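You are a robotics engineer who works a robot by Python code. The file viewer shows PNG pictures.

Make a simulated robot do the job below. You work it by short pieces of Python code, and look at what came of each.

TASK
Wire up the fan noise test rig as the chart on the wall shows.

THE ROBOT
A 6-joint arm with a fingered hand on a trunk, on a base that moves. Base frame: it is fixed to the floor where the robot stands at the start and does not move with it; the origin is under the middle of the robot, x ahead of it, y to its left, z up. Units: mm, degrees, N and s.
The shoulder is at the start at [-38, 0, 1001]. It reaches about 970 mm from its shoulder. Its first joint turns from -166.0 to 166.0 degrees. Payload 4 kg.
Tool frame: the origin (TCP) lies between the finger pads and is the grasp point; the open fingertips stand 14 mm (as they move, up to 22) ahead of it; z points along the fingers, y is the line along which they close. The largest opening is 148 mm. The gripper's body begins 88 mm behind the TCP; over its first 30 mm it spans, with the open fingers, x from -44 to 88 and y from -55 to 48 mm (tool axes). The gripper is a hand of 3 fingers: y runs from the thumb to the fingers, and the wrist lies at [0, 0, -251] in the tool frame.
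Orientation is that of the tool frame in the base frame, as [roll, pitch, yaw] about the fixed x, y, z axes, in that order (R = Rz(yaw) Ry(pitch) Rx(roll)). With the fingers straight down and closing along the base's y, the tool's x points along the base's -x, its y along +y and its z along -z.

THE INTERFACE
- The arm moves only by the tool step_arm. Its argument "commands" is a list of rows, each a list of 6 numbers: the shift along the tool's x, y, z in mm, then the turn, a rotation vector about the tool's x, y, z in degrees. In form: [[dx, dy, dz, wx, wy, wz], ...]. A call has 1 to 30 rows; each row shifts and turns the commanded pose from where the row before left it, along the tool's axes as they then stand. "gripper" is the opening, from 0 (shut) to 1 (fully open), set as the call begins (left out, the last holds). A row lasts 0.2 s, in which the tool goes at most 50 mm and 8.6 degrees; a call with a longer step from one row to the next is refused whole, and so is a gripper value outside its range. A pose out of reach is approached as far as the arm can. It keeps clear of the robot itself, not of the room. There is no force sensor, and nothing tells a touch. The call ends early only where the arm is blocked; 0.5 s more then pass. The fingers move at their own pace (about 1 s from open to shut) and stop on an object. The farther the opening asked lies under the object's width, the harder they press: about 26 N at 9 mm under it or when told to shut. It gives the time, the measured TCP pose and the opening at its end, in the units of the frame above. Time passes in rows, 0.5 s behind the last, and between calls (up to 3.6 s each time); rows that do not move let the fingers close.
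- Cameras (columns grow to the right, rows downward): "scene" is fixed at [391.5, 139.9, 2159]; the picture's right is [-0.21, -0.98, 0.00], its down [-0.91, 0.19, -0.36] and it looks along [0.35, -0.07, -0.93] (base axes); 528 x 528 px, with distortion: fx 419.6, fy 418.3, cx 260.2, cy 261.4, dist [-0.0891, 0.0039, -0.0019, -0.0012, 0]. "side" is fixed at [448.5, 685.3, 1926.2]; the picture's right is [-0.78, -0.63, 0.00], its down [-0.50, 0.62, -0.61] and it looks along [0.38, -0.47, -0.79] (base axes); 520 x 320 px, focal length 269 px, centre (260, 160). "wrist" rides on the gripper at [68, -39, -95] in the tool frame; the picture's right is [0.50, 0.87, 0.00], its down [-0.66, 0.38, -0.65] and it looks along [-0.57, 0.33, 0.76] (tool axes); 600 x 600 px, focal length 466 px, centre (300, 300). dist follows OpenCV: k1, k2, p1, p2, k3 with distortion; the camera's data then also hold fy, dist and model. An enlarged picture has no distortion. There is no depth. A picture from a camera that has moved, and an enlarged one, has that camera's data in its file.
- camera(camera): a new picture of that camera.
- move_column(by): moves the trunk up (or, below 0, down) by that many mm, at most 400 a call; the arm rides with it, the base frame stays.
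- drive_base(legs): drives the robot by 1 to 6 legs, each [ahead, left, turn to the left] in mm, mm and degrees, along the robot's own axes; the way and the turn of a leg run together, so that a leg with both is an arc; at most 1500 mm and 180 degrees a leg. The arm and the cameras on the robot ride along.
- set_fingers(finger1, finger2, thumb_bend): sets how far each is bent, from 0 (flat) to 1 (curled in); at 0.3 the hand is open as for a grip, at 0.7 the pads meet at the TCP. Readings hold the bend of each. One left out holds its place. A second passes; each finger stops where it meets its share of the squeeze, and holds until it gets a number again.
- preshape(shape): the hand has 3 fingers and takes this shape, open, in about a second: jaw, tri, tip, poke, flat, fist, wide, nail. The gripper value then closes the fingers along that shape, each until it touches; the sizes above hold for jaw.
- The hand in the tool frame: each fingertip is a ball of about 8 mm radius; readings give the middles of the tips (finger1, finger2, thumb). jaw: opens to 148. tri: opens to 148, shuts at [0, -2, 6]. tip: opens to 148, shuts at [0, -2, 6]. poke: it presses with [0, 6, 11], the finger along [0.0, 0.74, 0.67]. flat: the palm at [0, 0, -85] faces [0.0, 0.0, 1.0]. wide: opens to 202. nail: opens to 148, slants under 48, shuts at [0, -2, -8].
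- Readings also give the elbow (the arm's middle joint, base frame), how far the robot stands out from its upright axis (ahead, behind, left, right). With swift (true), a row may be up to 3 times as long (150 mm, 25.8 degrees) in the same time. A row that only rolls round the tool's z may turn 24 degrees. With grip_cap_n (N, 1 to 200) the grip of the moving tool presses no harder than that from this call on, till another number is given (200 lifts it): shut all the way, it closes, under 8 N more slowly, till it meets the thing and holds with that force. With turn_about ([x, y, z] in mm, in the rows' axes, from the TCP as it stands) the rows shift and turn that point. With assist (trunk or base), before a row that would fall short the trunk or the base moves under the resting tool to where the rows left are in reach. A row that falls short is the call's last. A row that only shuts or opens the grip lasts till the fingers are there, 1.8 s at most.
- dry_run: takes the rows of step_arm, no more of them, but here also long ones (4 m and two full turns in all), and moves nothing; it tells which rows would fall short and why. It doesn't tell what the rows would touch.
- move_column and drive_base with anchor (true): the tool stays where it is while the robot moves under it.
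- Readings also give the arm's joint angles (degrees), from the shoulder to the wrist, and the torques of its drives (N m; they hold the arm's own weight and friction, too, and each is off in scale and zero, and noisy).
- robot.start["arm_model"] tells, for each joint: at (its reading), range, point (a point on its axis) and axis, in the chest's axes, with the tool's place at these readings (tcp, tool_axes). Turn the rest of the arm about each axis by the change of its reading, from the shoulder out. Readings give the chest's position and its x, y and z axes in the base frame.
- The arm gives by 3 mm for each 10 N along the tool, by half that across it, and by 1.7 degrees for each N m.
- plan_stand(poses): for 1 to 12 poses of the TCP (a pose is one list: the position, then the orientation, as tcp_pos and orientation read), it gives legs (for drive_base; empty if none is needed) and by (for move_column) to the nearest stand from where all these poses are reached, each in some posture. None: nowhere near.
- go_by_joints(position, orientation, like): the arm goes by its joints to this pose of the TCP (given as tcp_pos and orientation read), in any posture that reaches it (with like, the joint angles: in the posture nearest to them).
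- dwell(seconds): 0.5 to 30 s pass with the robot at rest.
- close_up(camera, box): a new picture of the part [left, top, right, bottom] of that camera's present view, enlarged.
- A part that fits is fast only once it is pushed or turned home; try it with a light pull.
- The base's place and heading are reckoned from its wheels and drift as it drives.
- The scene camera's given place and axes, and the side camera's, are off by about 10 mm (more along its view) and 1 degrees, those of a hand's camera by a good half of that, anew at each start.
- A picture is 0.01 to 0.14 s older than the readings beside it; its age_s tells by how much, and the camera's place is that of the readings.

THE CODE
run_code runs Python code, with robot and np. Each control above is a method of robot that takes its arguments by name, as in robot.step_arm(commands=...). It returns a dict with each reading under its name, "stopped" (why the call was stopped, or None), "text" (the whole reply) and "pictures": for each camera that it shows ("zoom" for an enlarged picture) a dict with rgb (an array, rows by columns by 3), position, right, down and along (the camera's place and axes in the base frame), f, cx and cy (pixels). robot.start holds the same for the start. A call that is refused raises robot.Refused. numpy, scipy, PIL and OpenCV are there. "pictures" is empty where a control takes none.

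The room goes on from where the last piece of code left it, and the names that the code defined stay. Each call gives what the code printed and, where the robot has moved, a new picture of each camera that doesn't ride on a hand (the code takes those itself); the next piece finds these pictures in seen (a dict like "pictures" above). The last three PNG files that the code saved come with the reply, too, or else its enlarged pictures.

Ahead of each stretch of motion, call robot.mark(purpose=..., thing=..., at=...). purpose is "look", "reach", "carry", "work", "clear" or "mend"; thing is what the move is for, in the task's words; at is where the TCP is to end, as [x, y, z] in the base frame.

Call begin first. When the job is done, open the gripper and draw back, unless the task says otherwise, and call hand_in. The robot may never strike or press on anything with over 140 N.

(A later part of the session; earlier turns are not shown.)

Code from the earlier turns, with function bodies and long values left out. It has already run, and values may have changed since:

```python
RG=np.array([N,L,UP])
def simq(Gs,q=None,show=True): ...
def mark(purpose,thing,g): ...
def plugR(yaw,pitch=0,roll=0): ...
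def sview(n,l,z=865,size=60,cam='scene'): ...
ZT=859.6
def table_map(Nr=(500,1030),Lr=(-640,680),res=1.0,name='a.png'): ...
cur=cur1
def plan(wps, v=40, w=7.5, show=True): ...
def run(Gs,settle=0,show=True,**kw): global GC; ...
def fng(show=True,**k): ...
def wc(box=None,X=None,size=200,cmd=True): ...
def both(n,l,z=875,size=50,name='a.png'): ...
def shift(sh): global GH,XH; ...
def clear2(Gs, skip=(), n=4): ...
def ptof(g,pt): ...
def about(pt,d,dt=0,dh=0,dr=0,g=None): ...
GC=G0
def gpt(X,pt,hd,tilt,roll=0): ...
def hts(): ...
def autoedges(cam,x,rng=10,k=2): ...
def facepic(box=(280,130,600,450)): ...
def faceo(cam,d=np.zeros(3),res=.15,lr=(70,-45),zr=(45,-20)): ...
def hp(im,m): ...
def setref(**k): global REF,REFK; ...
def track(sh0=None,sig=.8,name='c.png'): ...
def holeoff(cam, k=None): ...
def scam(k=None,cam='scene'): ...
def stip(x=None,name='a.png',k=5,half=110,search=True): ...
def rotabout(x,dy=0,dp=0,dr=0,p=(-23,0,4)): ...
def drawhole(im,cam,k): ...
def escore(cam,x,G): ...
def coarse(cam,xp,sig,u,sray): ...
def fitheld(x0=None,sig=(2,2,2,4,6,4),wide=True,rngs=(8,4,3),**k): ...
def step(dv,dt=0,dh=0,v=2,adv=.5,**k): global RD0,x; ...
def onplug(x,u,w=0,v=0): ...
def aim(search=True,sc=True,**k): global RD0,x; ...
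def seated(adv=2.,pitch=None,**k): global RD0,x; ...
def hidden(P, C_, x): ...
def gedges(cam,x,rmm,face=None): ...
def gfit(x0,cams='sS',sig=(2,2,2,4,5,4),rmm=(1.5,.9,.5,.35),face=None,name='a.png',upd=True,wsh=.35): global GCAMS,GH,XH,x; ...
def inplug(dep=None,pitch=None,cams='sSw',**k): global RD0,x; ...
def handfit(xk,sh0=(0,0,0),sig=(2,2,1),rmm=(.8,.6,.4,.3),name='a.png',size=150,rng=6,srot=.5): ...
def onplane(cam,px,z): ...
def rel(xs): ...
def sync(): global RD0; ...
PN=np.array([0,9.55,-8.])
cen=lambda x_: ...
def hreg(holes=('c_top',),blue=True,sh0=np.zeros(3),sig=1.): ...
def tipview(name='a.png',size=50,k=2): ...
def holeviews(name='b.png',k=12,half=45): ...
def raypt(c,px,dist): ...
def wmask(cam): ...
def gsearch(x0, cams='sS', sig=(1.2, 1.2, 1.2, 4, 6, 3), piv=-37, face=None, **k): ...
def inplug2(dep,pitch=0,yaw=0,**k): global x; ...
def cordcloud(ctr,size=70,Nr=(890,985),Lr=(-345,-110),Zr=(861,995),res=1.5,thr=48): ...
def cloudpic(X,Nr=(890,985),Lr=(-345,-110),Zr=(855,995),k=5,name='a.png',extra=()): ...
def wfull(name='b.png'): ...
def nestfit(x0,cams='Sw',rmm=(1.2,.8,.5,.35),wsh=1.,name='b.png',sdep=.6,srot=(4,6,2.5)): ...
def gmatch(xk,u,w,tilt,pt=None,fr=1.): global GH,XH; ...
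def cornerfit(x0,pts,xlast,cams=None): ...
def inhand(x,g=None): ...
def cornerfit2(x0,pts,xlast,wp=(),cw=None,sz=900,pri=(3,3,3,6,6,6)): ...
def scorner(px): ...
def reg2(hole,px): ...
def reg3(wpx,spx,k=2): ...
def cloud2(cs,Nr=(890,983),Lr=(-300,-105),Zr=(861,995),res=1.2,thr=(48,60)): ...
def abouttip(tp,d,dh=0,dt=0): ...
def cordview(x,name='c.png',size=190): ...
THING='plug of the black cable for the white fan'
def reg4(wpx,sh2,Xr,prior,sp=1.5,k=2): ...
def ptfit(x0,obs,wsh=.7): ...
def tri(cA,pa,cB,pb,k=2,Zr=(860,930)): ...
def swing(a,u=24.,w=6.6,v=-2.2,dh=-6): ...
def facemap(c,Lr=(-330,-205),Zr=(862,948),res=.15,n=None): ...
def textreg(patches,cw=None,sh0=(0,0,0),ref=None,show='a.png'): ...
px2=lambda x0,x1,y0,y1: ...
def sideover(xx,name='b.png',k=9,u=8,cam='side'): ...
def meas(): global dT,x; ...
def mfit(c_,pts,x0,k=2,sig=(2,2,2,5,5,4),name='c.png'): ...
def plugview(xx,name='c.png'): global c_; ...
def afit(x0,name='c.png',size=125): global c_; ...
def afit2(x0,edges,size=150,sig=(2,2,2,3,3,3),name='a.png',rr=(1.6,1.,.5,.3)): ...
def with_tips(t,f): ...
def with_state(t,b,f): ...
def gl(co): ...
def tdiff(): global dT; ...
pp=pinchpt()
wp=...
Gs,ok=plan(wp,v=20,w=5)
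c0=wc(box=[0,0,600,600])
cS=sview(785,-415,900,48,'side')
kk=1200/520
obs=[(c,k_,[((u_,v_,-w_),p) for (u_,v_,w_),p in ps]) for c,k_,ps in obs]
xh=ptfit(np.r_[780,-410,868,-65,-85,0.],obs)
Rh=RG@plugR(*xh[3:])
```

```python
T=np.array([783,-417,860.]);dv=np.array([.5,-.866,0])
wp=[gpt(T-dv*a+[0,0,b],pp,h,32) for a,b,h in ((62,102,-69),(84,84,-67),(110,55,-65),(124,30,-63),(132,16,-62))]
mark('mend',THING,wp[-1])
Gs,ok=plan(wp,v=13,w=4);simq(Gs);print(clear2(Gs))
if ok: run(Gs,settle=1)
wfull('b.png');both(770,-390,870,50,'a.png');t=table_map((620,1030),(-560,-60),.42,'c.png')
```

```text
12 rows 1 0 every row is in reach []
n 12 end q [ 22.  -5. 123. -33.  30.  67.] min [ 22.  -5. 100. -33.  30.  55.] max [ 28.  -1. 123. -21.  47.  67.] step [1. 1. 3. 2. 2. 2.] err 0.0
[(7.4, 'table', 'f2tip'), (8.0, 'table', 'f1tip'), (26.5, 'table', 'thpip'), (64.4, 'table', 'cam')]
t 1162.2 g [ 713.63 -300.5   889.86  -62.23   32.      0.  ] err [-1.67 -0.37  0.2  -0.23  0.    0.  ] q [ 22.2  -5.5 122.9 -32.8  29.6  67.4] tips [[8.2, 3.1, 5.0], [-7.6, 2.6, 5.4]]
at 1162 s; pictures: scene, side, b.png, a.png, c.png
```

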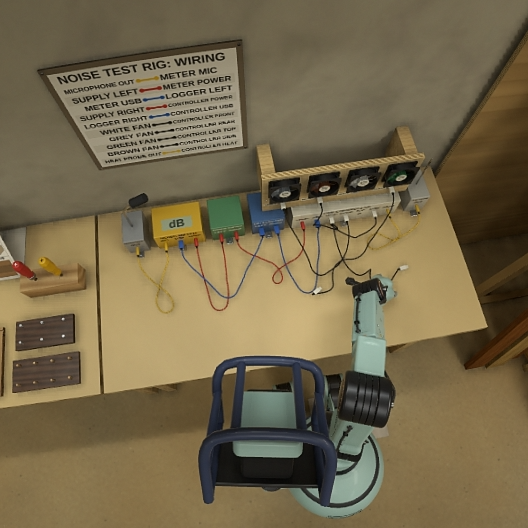

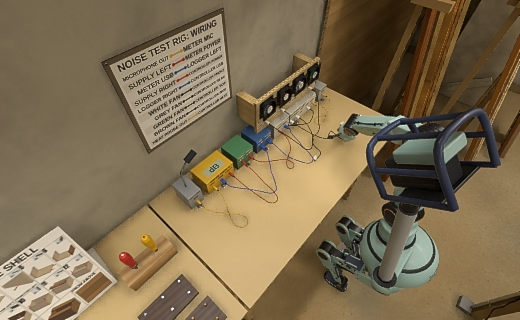

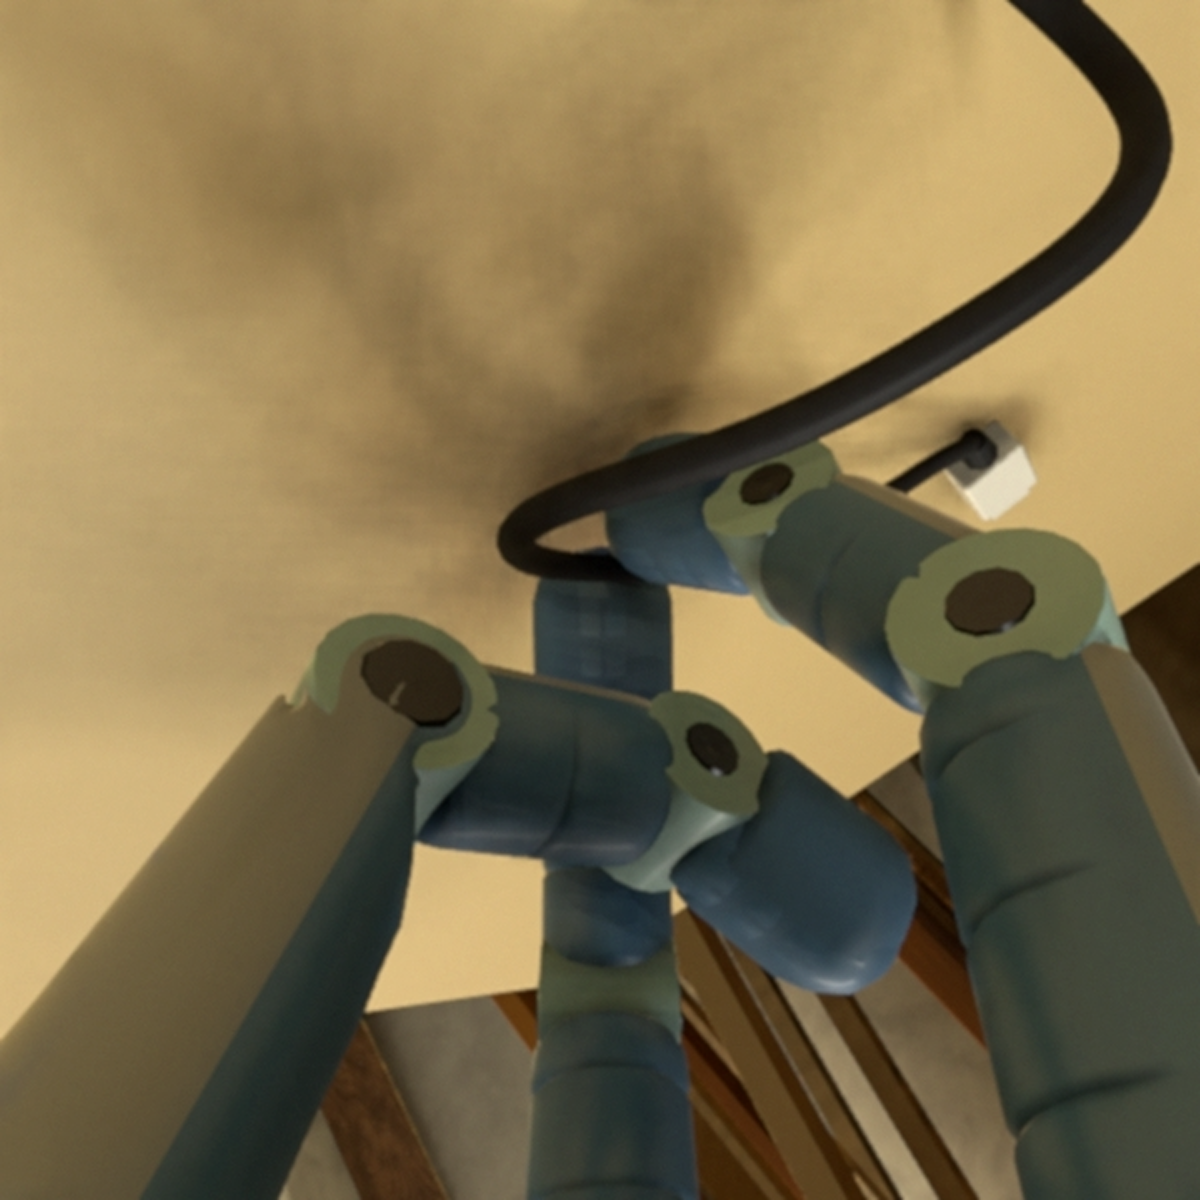

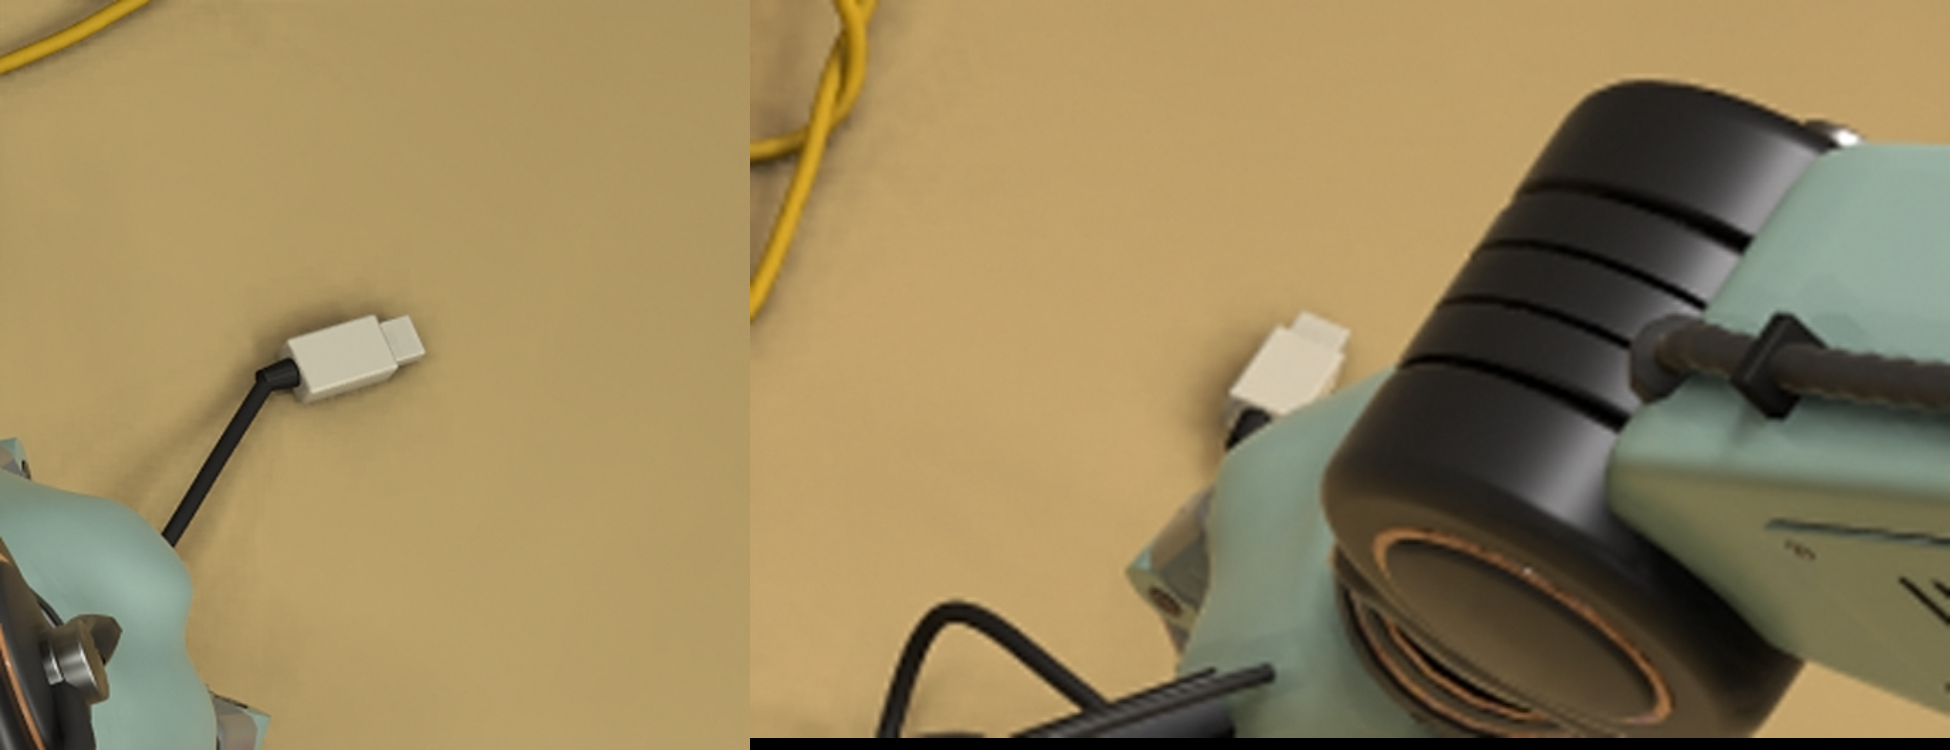

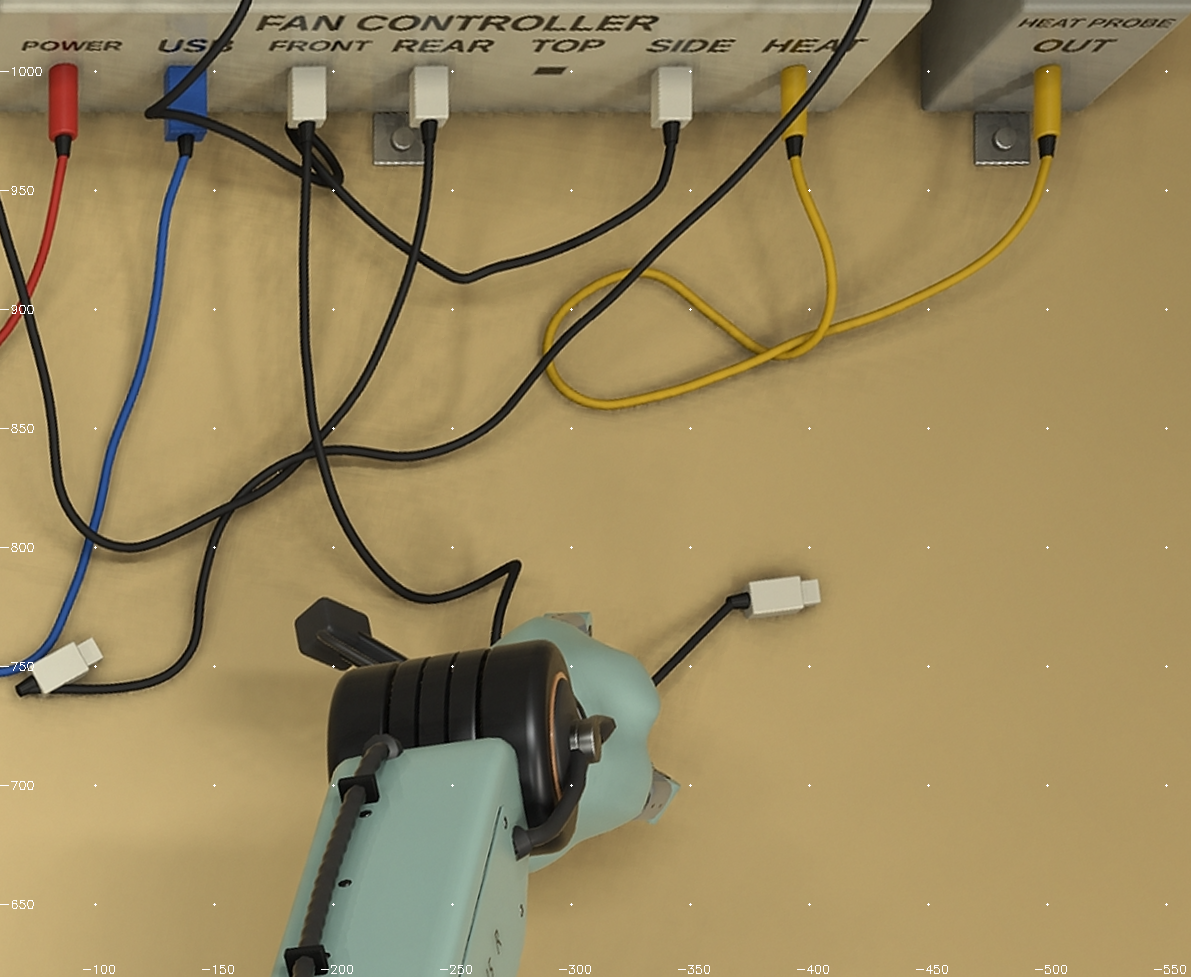

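```python
mark('clear',THING,about(pp,np.array([12,-25,60.])))
fng(a=.63,b=.63)
wp=[about(pp,np.array([0,-4,20.])),about(pp,np.array([8,-24,62.]),dh=-4)]
Gs,ok=plan(wp,v=20,w=4);run(Gs,settle=2)
wfull('b.png');both(780,-360,870,50,'a.png');t=table_map((620,1030),(-560,-60),.42,'c.png')
```

```text
t 1163.1 bend [0.63, 0.63, 1.0] [[17.4, 11.0, 6.1], [-17.9, 10.3, 5.3], [0.1, 26.6, -42.1]] w 39.3
6 rows 1 0 every row is in reach []
t 1164.8 g [ 722.35 -325.51  952.76  -65.93   32.1     0.  ] err [-1.13 -1.48  1.1   0.07  0.1   0.  ] q [ 25.2  -6.8 113.  -24.6  40.   58.3] tips [[17.4, 11.0, 6.1], [-17.9, 10.3, 5.3]]
at 1165 s; pictures: scene, side, b.png, a.png, c.png
```

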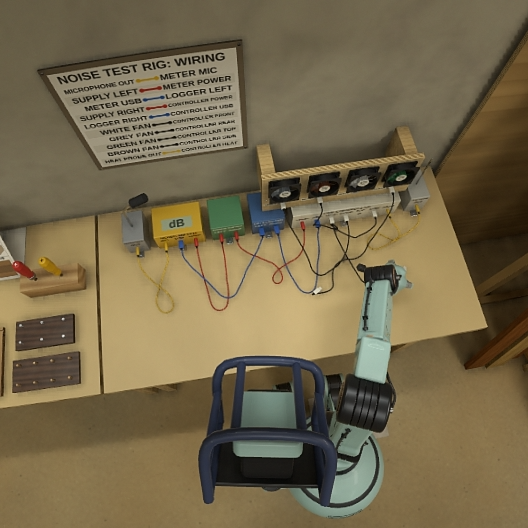

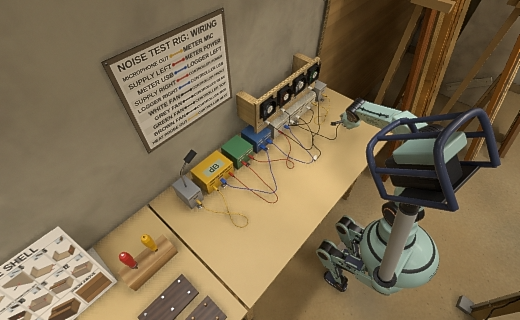

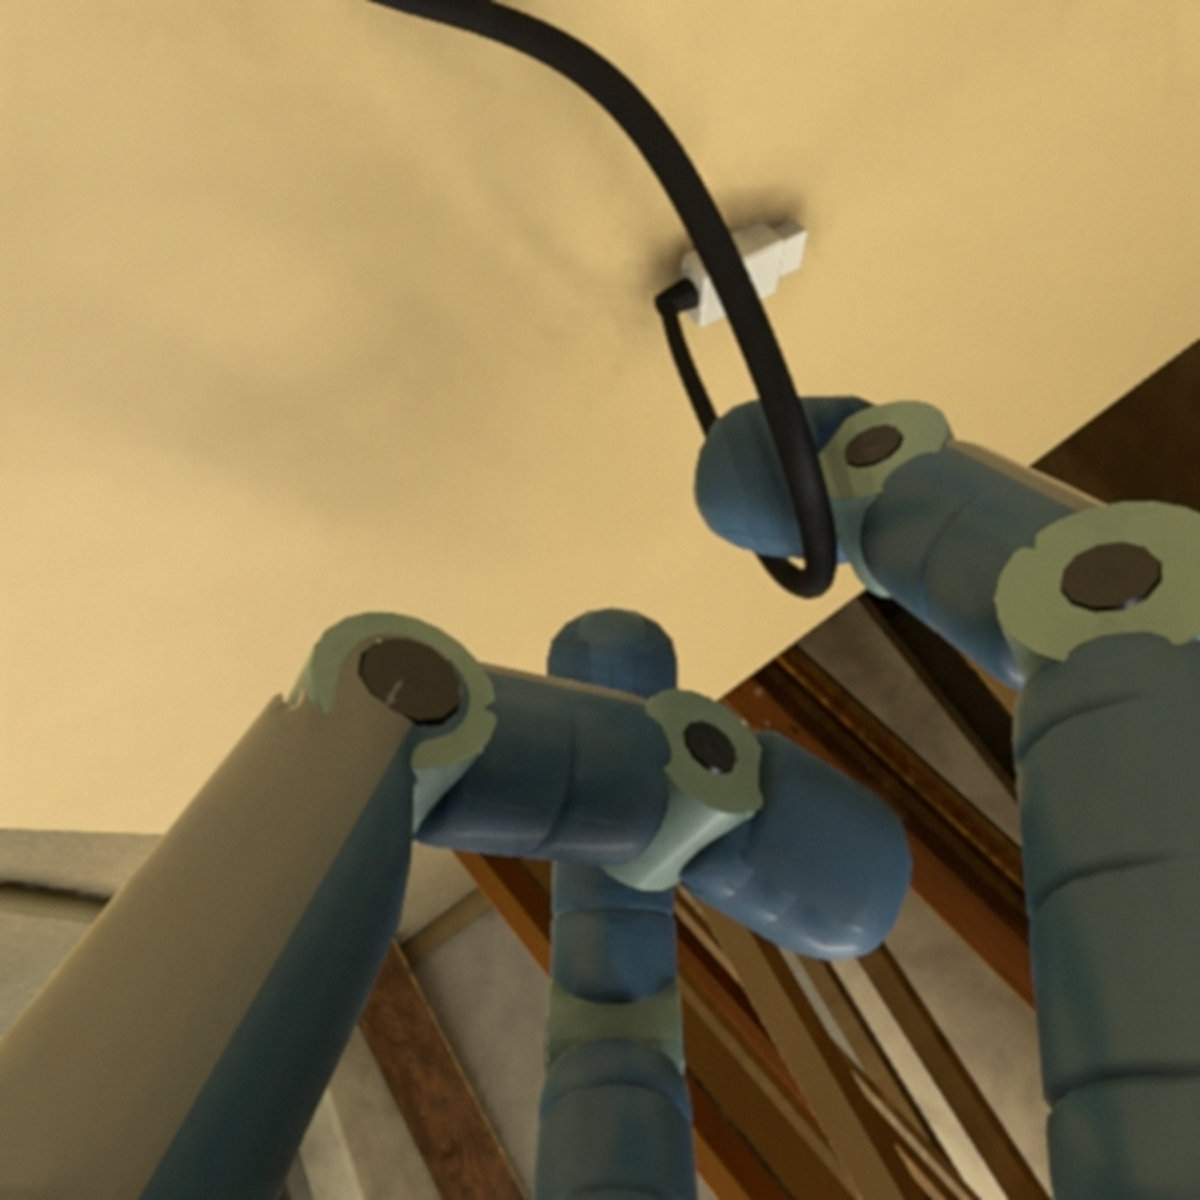

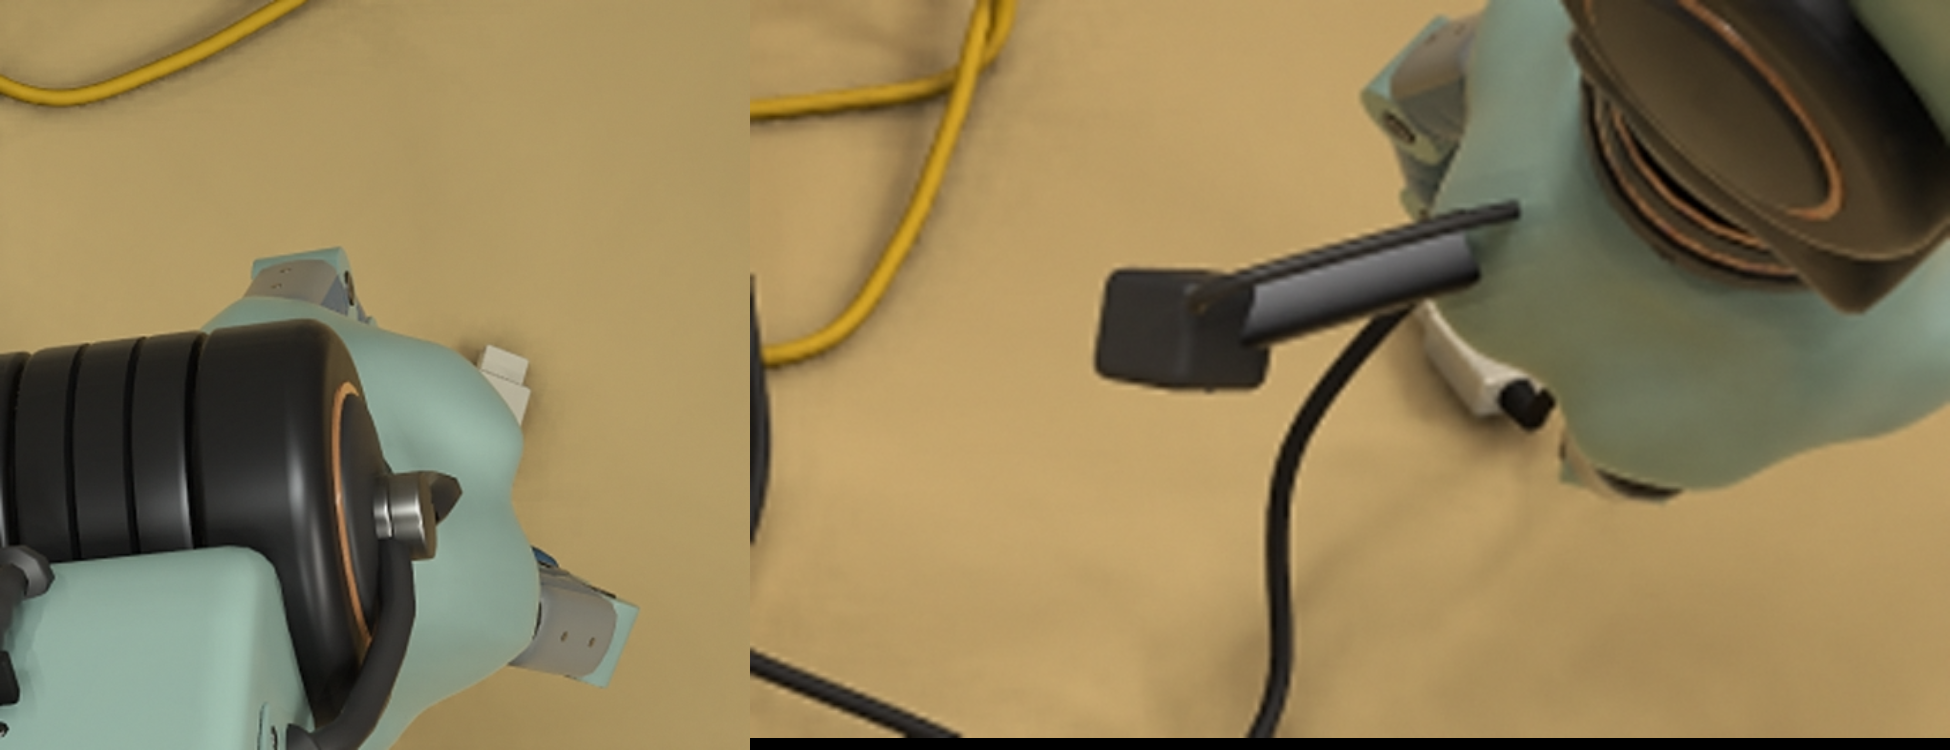

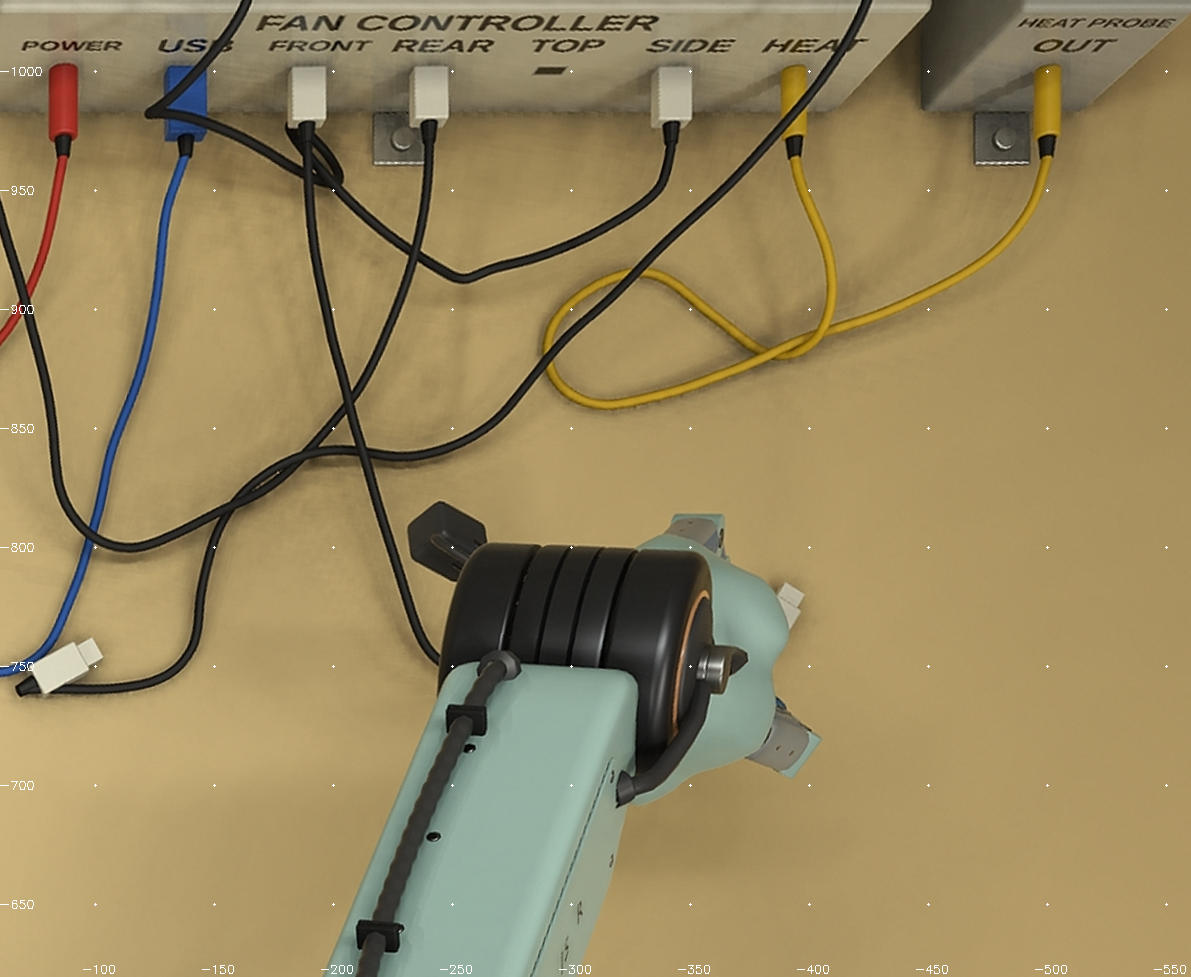

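```python
wp=[GC+[-12,8,-10,6,-3,0],GC+[-14,14,-8,14,-5,0]]
mark('mend',THING,wp[-1])
Gs,ok=plan(wp,v=6,w=4);run(Gs,gripper=.85,settle=3);print(cur['fingertips'],hts())
wfull('b.png');both(760,-350,870,50,'a.png');t=table_map((620,1030),(-560,-60),.42,'c.png')
```

```text
7 rows 1 0 every row is in reach []
t 1167.0 g [ 707.78 -311.29  945.13  -52.33   27.     -0.2 ] err [-1.71 -1.27  1.47 -0.33  0.   -0.2 ] q [ 30.2  -9.5 116.3  -7.   37.1  28.6] tips [[61.0, 34.6, 5.4], [-61.4, 34.7, 5.7]]
[[61.0, 34.6, 5.4], [-61.4, 34.7, 5.7], [-0.3, -71.5, 6.3]] [85.68 85.89 36.93]
at 1167 s; pictures: scene, side, b.png, a.png, c.png
```

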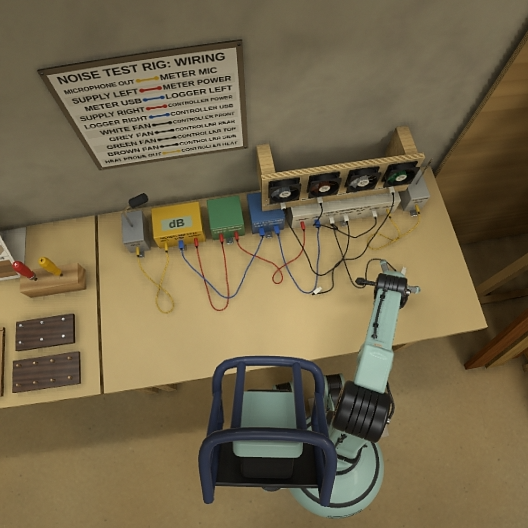

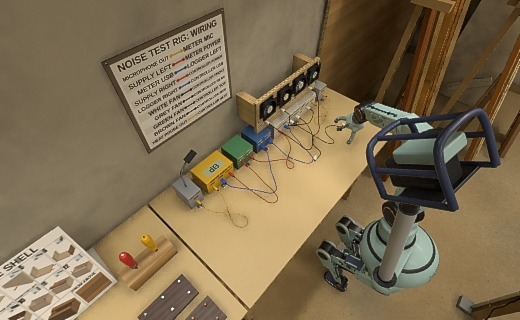

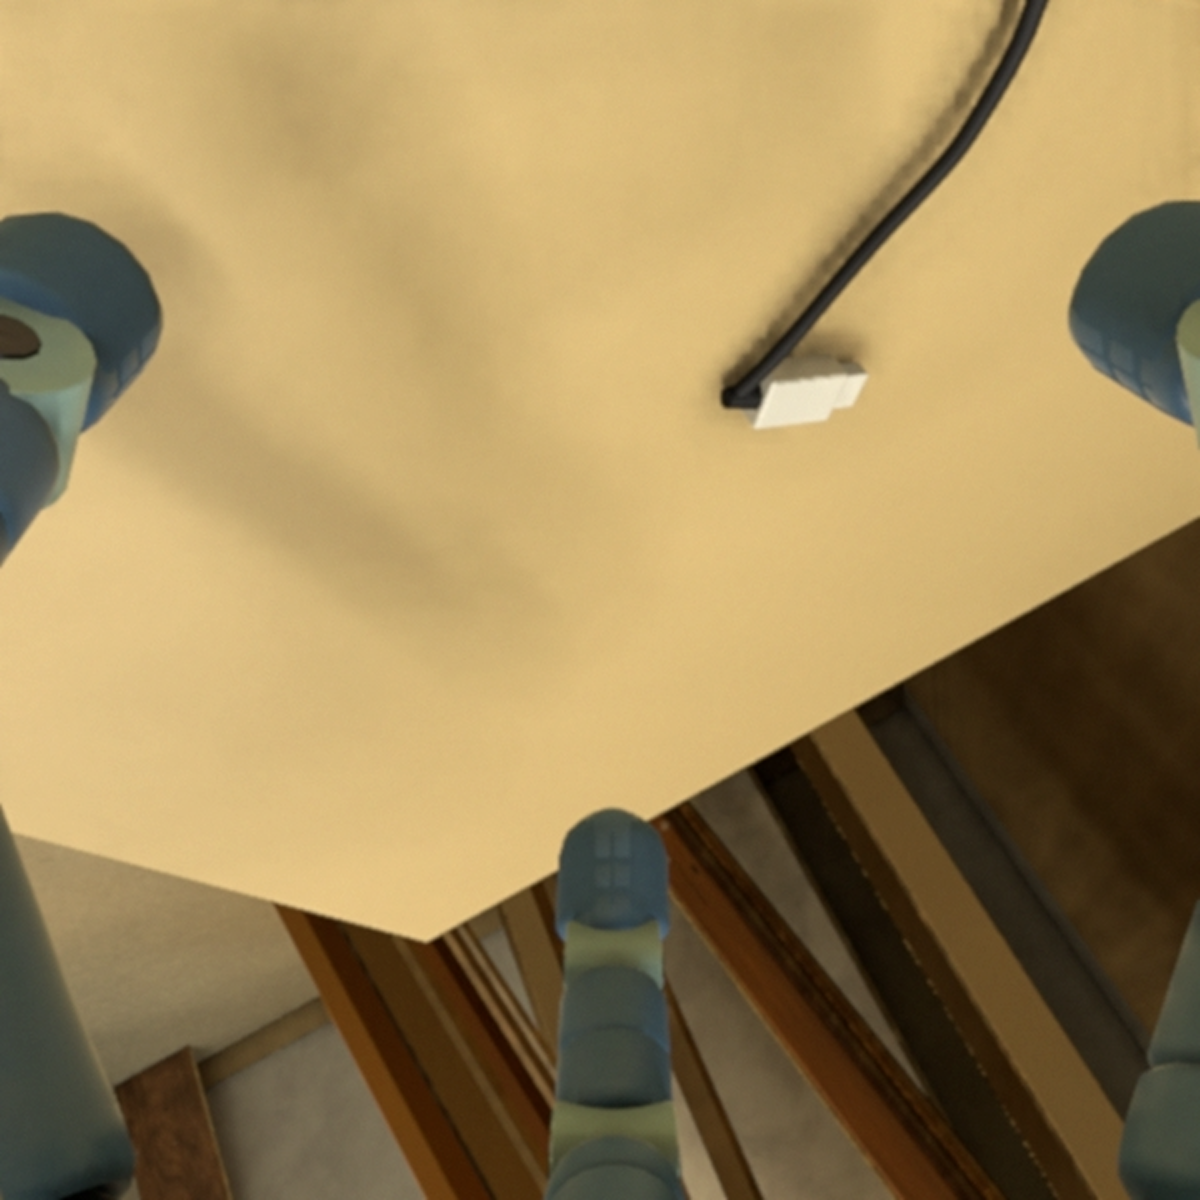

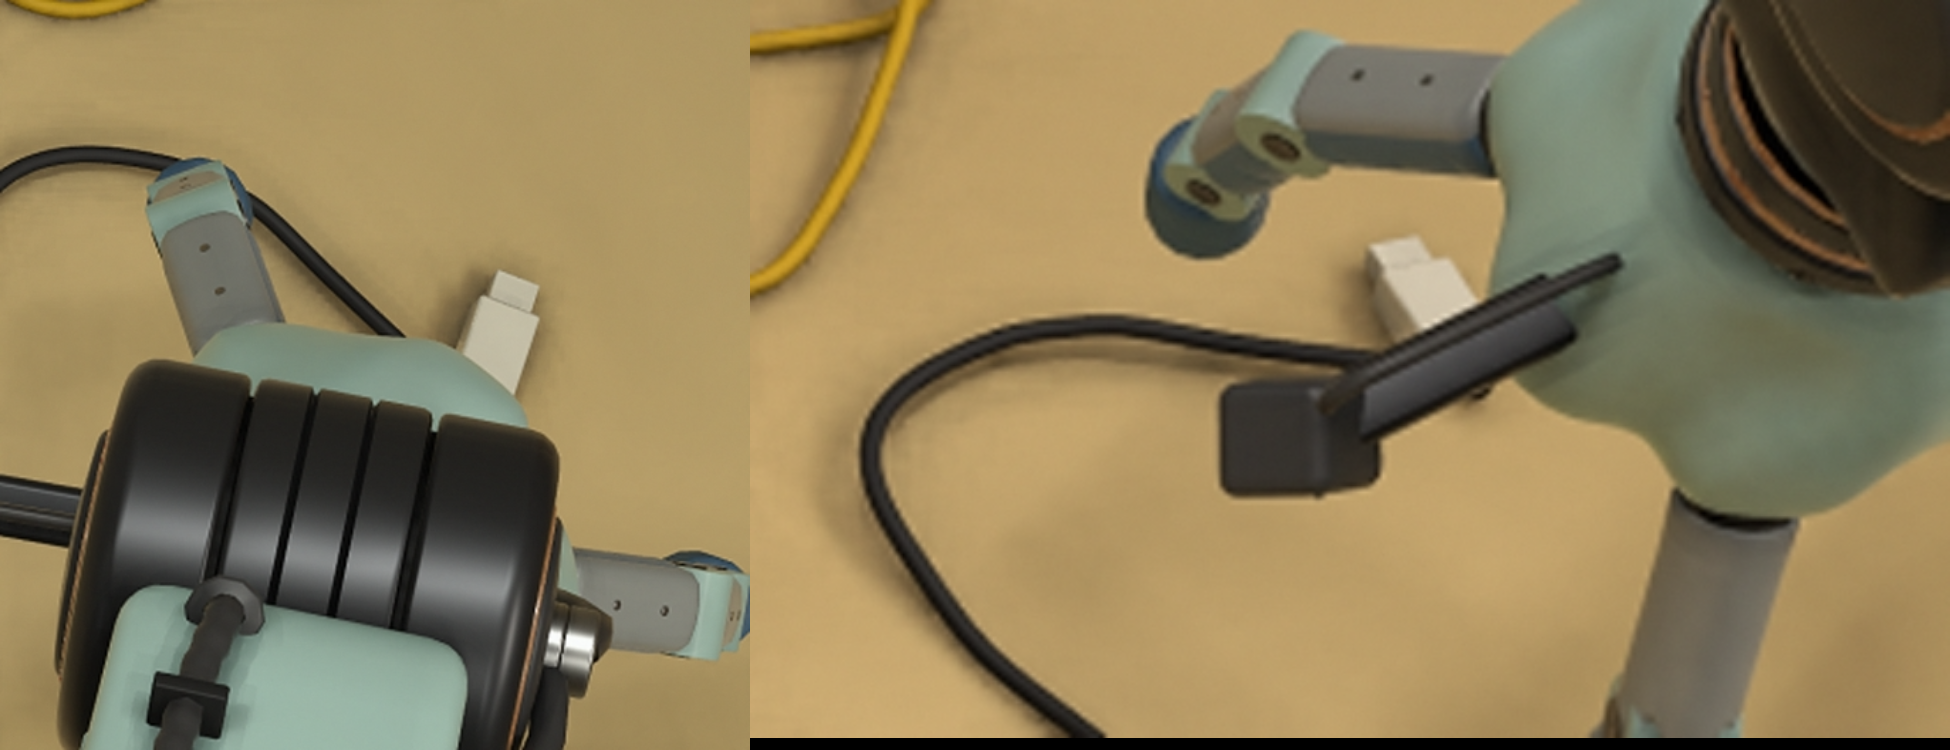

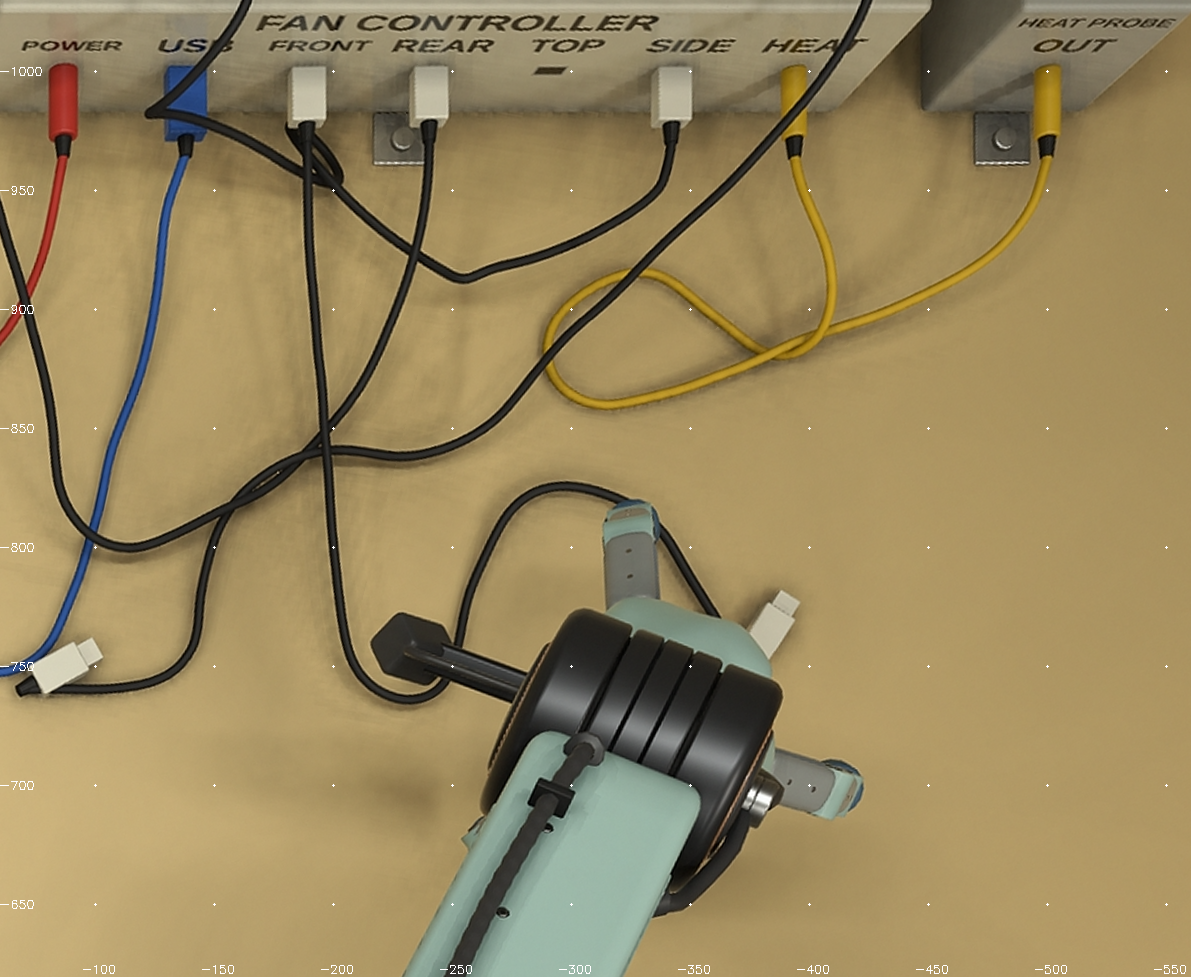

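```python
xk=gfit(np.r_[779,-392,ZT+4.5,-28,0,0],'s',sig=(2,2,.05,4,.1,.1),rmm=(2,1.5,1.2,.9,.5,.35),upd=False,name='b.png');xk[4:]=0;xk[2]=ZT+4.5;print(xk)
mark('reach',THING,gpt(onplug(xk,24,6.6),PN,xk[3]-6,30))
gA=gpt(onplug(xk,22,48),PN,xk[3]-6,30)
Gs,ok=plan([gA],v=16,w=5);simq(Gs)
if ok:
    run(Gs,gripper=.15,grip_cap_n=8,settle=1);fng(t=1)
    xw=afit2(xk,('lD','RD','Rr','rU','FU','Fl'),size=120,sig=(3,3,2,3,2,2),name='c.png',rr=(3.5,2.5,1.2,.6,.3));print(xw-xk,xw)
```

```text
plug rel [-205.08 -112.82  -35.41] ypr [-31.43   0.    -0.03] sd [0.05 0.06 0.06 0.21 0.1  0.11] n [48] wrist off 
[ 779.21 -391.62  864.1   -31.43    0.      0.  ]
9 rows 1 0 every row is in reach []
n 9 end q [ 39.   4. 107.  15.  29. -10.] min [ 31.  -9. 107.  -5.  29. -10.] max [ 39.   4. 116.  15.  36.  26.] step [1. 2. 2. 4. 2. 6.] err 0.0
t 1169.5 g [ 770.39 -387.18  913.07  -37.43   29.9    -0.1 ] err [-0.58 -0.81  2.   -0.01 -0.1  -0.1 ] q [ 38.6   4.3 106.8  15.1  29.3  -9.6] tips [[15.8, 9.1, -9.7], [-15.1, 9.1, -8.0]]
t 1170.8 bend [0.7, 0.69, 0.92] [[17.5, 9.1, -7.4], [-16.9, 10.0, -8.2], [0.4, 2.4, -17.7]] w 5.6
{'lD': 22, 'Rr': 28, 'rU': 28, 'FU': 28, 'Fl': 28} sd [0.08 0.12 0.14 0.38 0.44 0.55] rms 0.03
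[-1.19 -1.86 -0.98 -1.08  0.3  -1.21] [ 778.02 -393.49  863.12  -32.5     0.3    -1.21]
at 1171 s; pictures: scene, side, b.png, c.png
```

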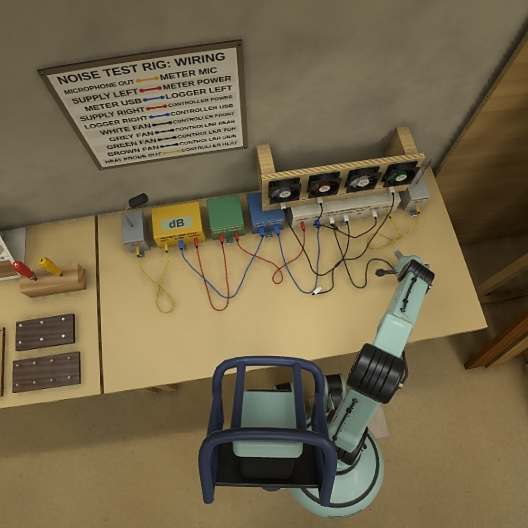

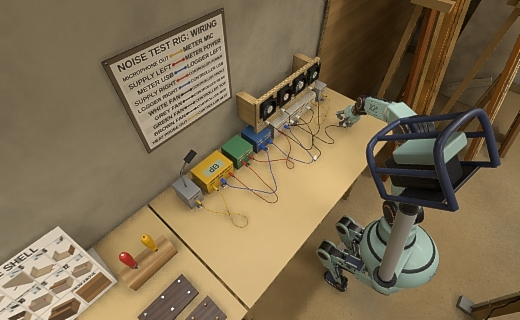

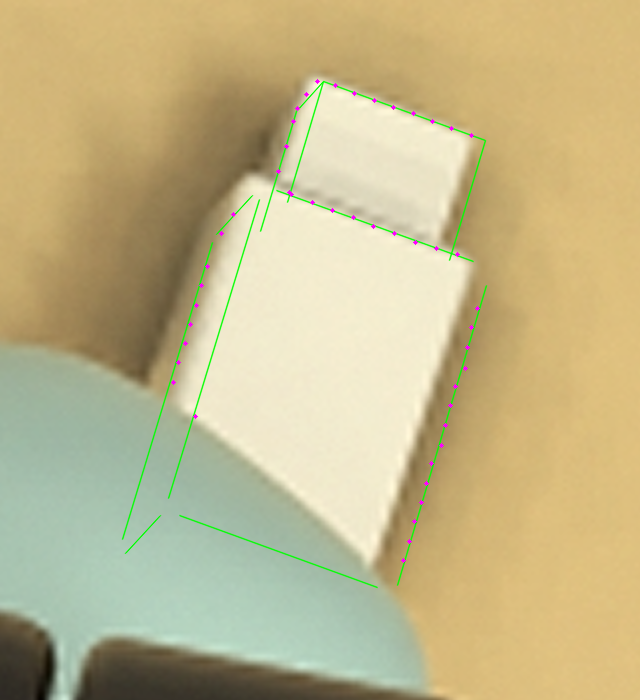

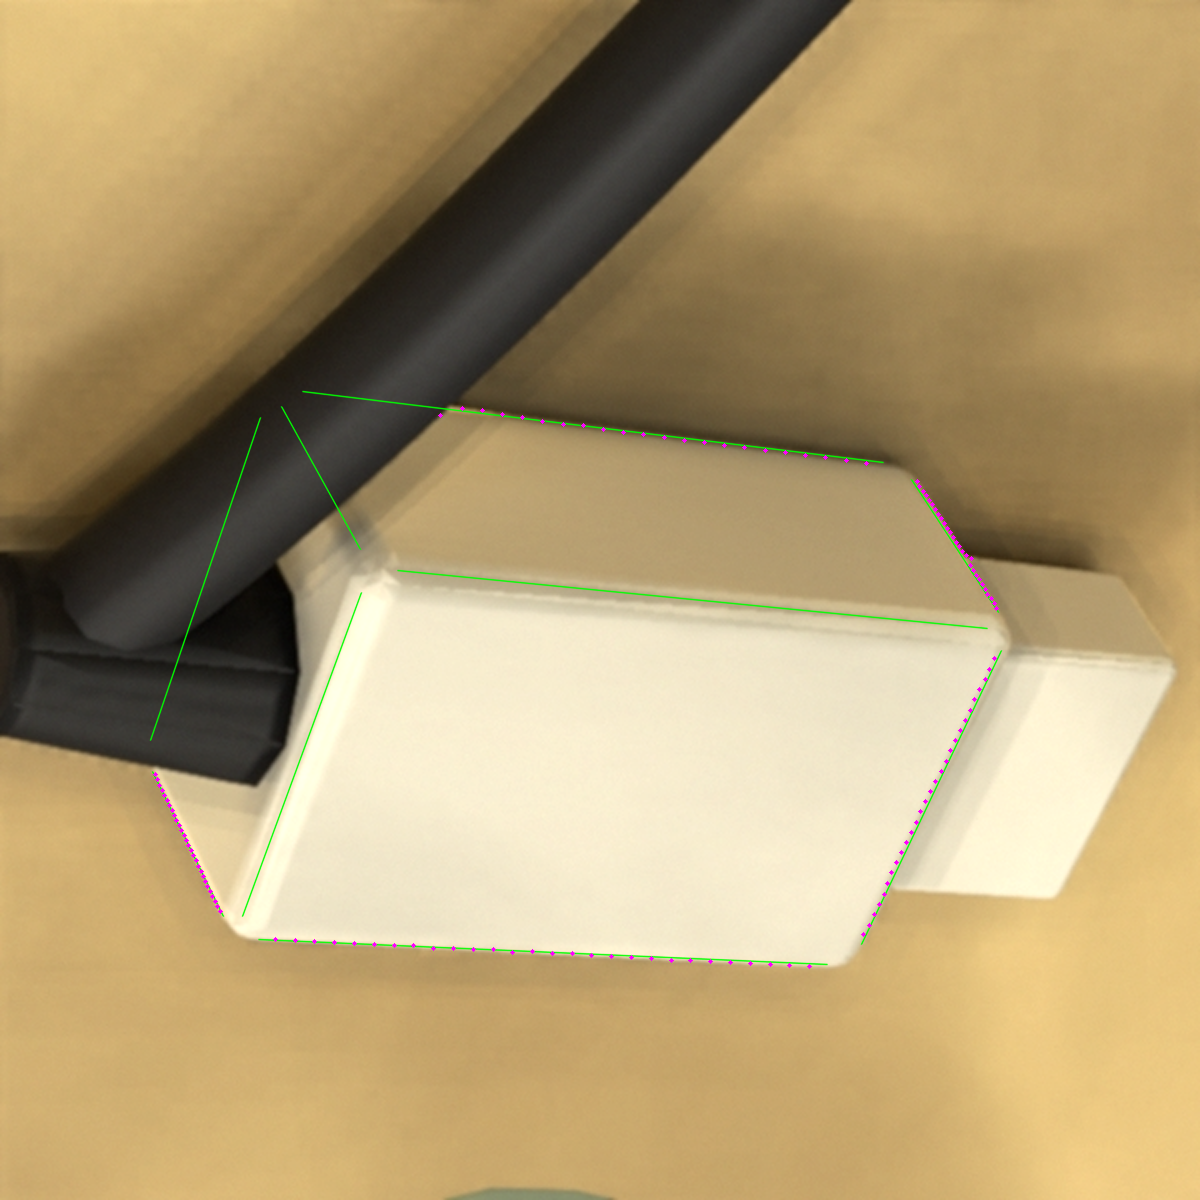

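```python
sh=np.array([1.,1.5,1.]);shift(sh);xk=np.r_[xw[:2]+sh[:2],ZT+4.5,xw[3],0,0];Bp=onplug(xk,-9,0)
wps=[swing(0,23,20,-1)[0],swing(0,23,6.6,-1)[0]]+[swing(a,23,6.6,-1.5,dh=-3)[0] for a in (-12,-24,-36)]
Gs,ok=plan(wps,v=12,w=5);simq(Gs)
if ok:
    mark('work',THING,Gs[-1]);run(Gs,settle=1);print(cur['bend'],cur['fingertips'],hts())
    xs=swing(-29)[1];x=gfit(xs,'w',sig=(2,2,.3,8,1,1),rmm=(2.5,2,1.5,.9,.5,.35),upd=False)
    xw=afit2(x,('lD','RD','Rr','rU','FU','Fl'),size=130,sig=(2,2,.5,3,1,1),name='c.png',rr=(1.2,.6,.3));print(x,xw,rel(xw))
```

```text
12 rows 1 0 every row is in reach []
n 12 end q [ 31.  10. 105. -24.  33.  61.] min [ 31.   5. 105. -24.  22.  -9.] max [ 38.  10. 110.  16.  33.  61.] step [ 1.  1.  1.  8.  3. 13.] err 0.0
t 1173.9 g [ 752.76 -401.74  870.48  -71.73   30.      0.1 ] err [-3.14 -2.07  0.8  -0.23 -0.    0.1 ] q [ 31.1   9.5 105.7 -24.3  32.9  60.6] tips [[17.5, 9.1, -7.4], [-16.9, 10.0, -8.2]]
[0.7, 0.69, 1.0] [[17.5, 9.1, -7.4], [-16.9, 10.0, -8.2], [-0.3, 26.2, -42.6]] [11.19 12.27 50.19]
plug rel [-222.38 -126.81  -35.75] ypr [-60.29  -1.2   -0.06] sd [0.37 0.45 0.24 0.37 0.21 0.31] n [48] wrist off [-0.05 -0.01 -0.04]
{'lD': 2, 'Rr': 12, 'rU': 27, 'FU': 17, 'Fl': 28} sd [0.13 0.12 0.09 0.6  0.3  0.59] rms 0.053
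[ 761.91 -405.61  863.75  -60.29   -1.2    -0.06] [ 762.31 -404.87  864.18  -59.14   -0.52   -0.53] [[27.6, 13.8, 5.9], [20.6, -19.9, 6.6]]
at 1174 s; pictures: scene, side, a.png, c.png
```

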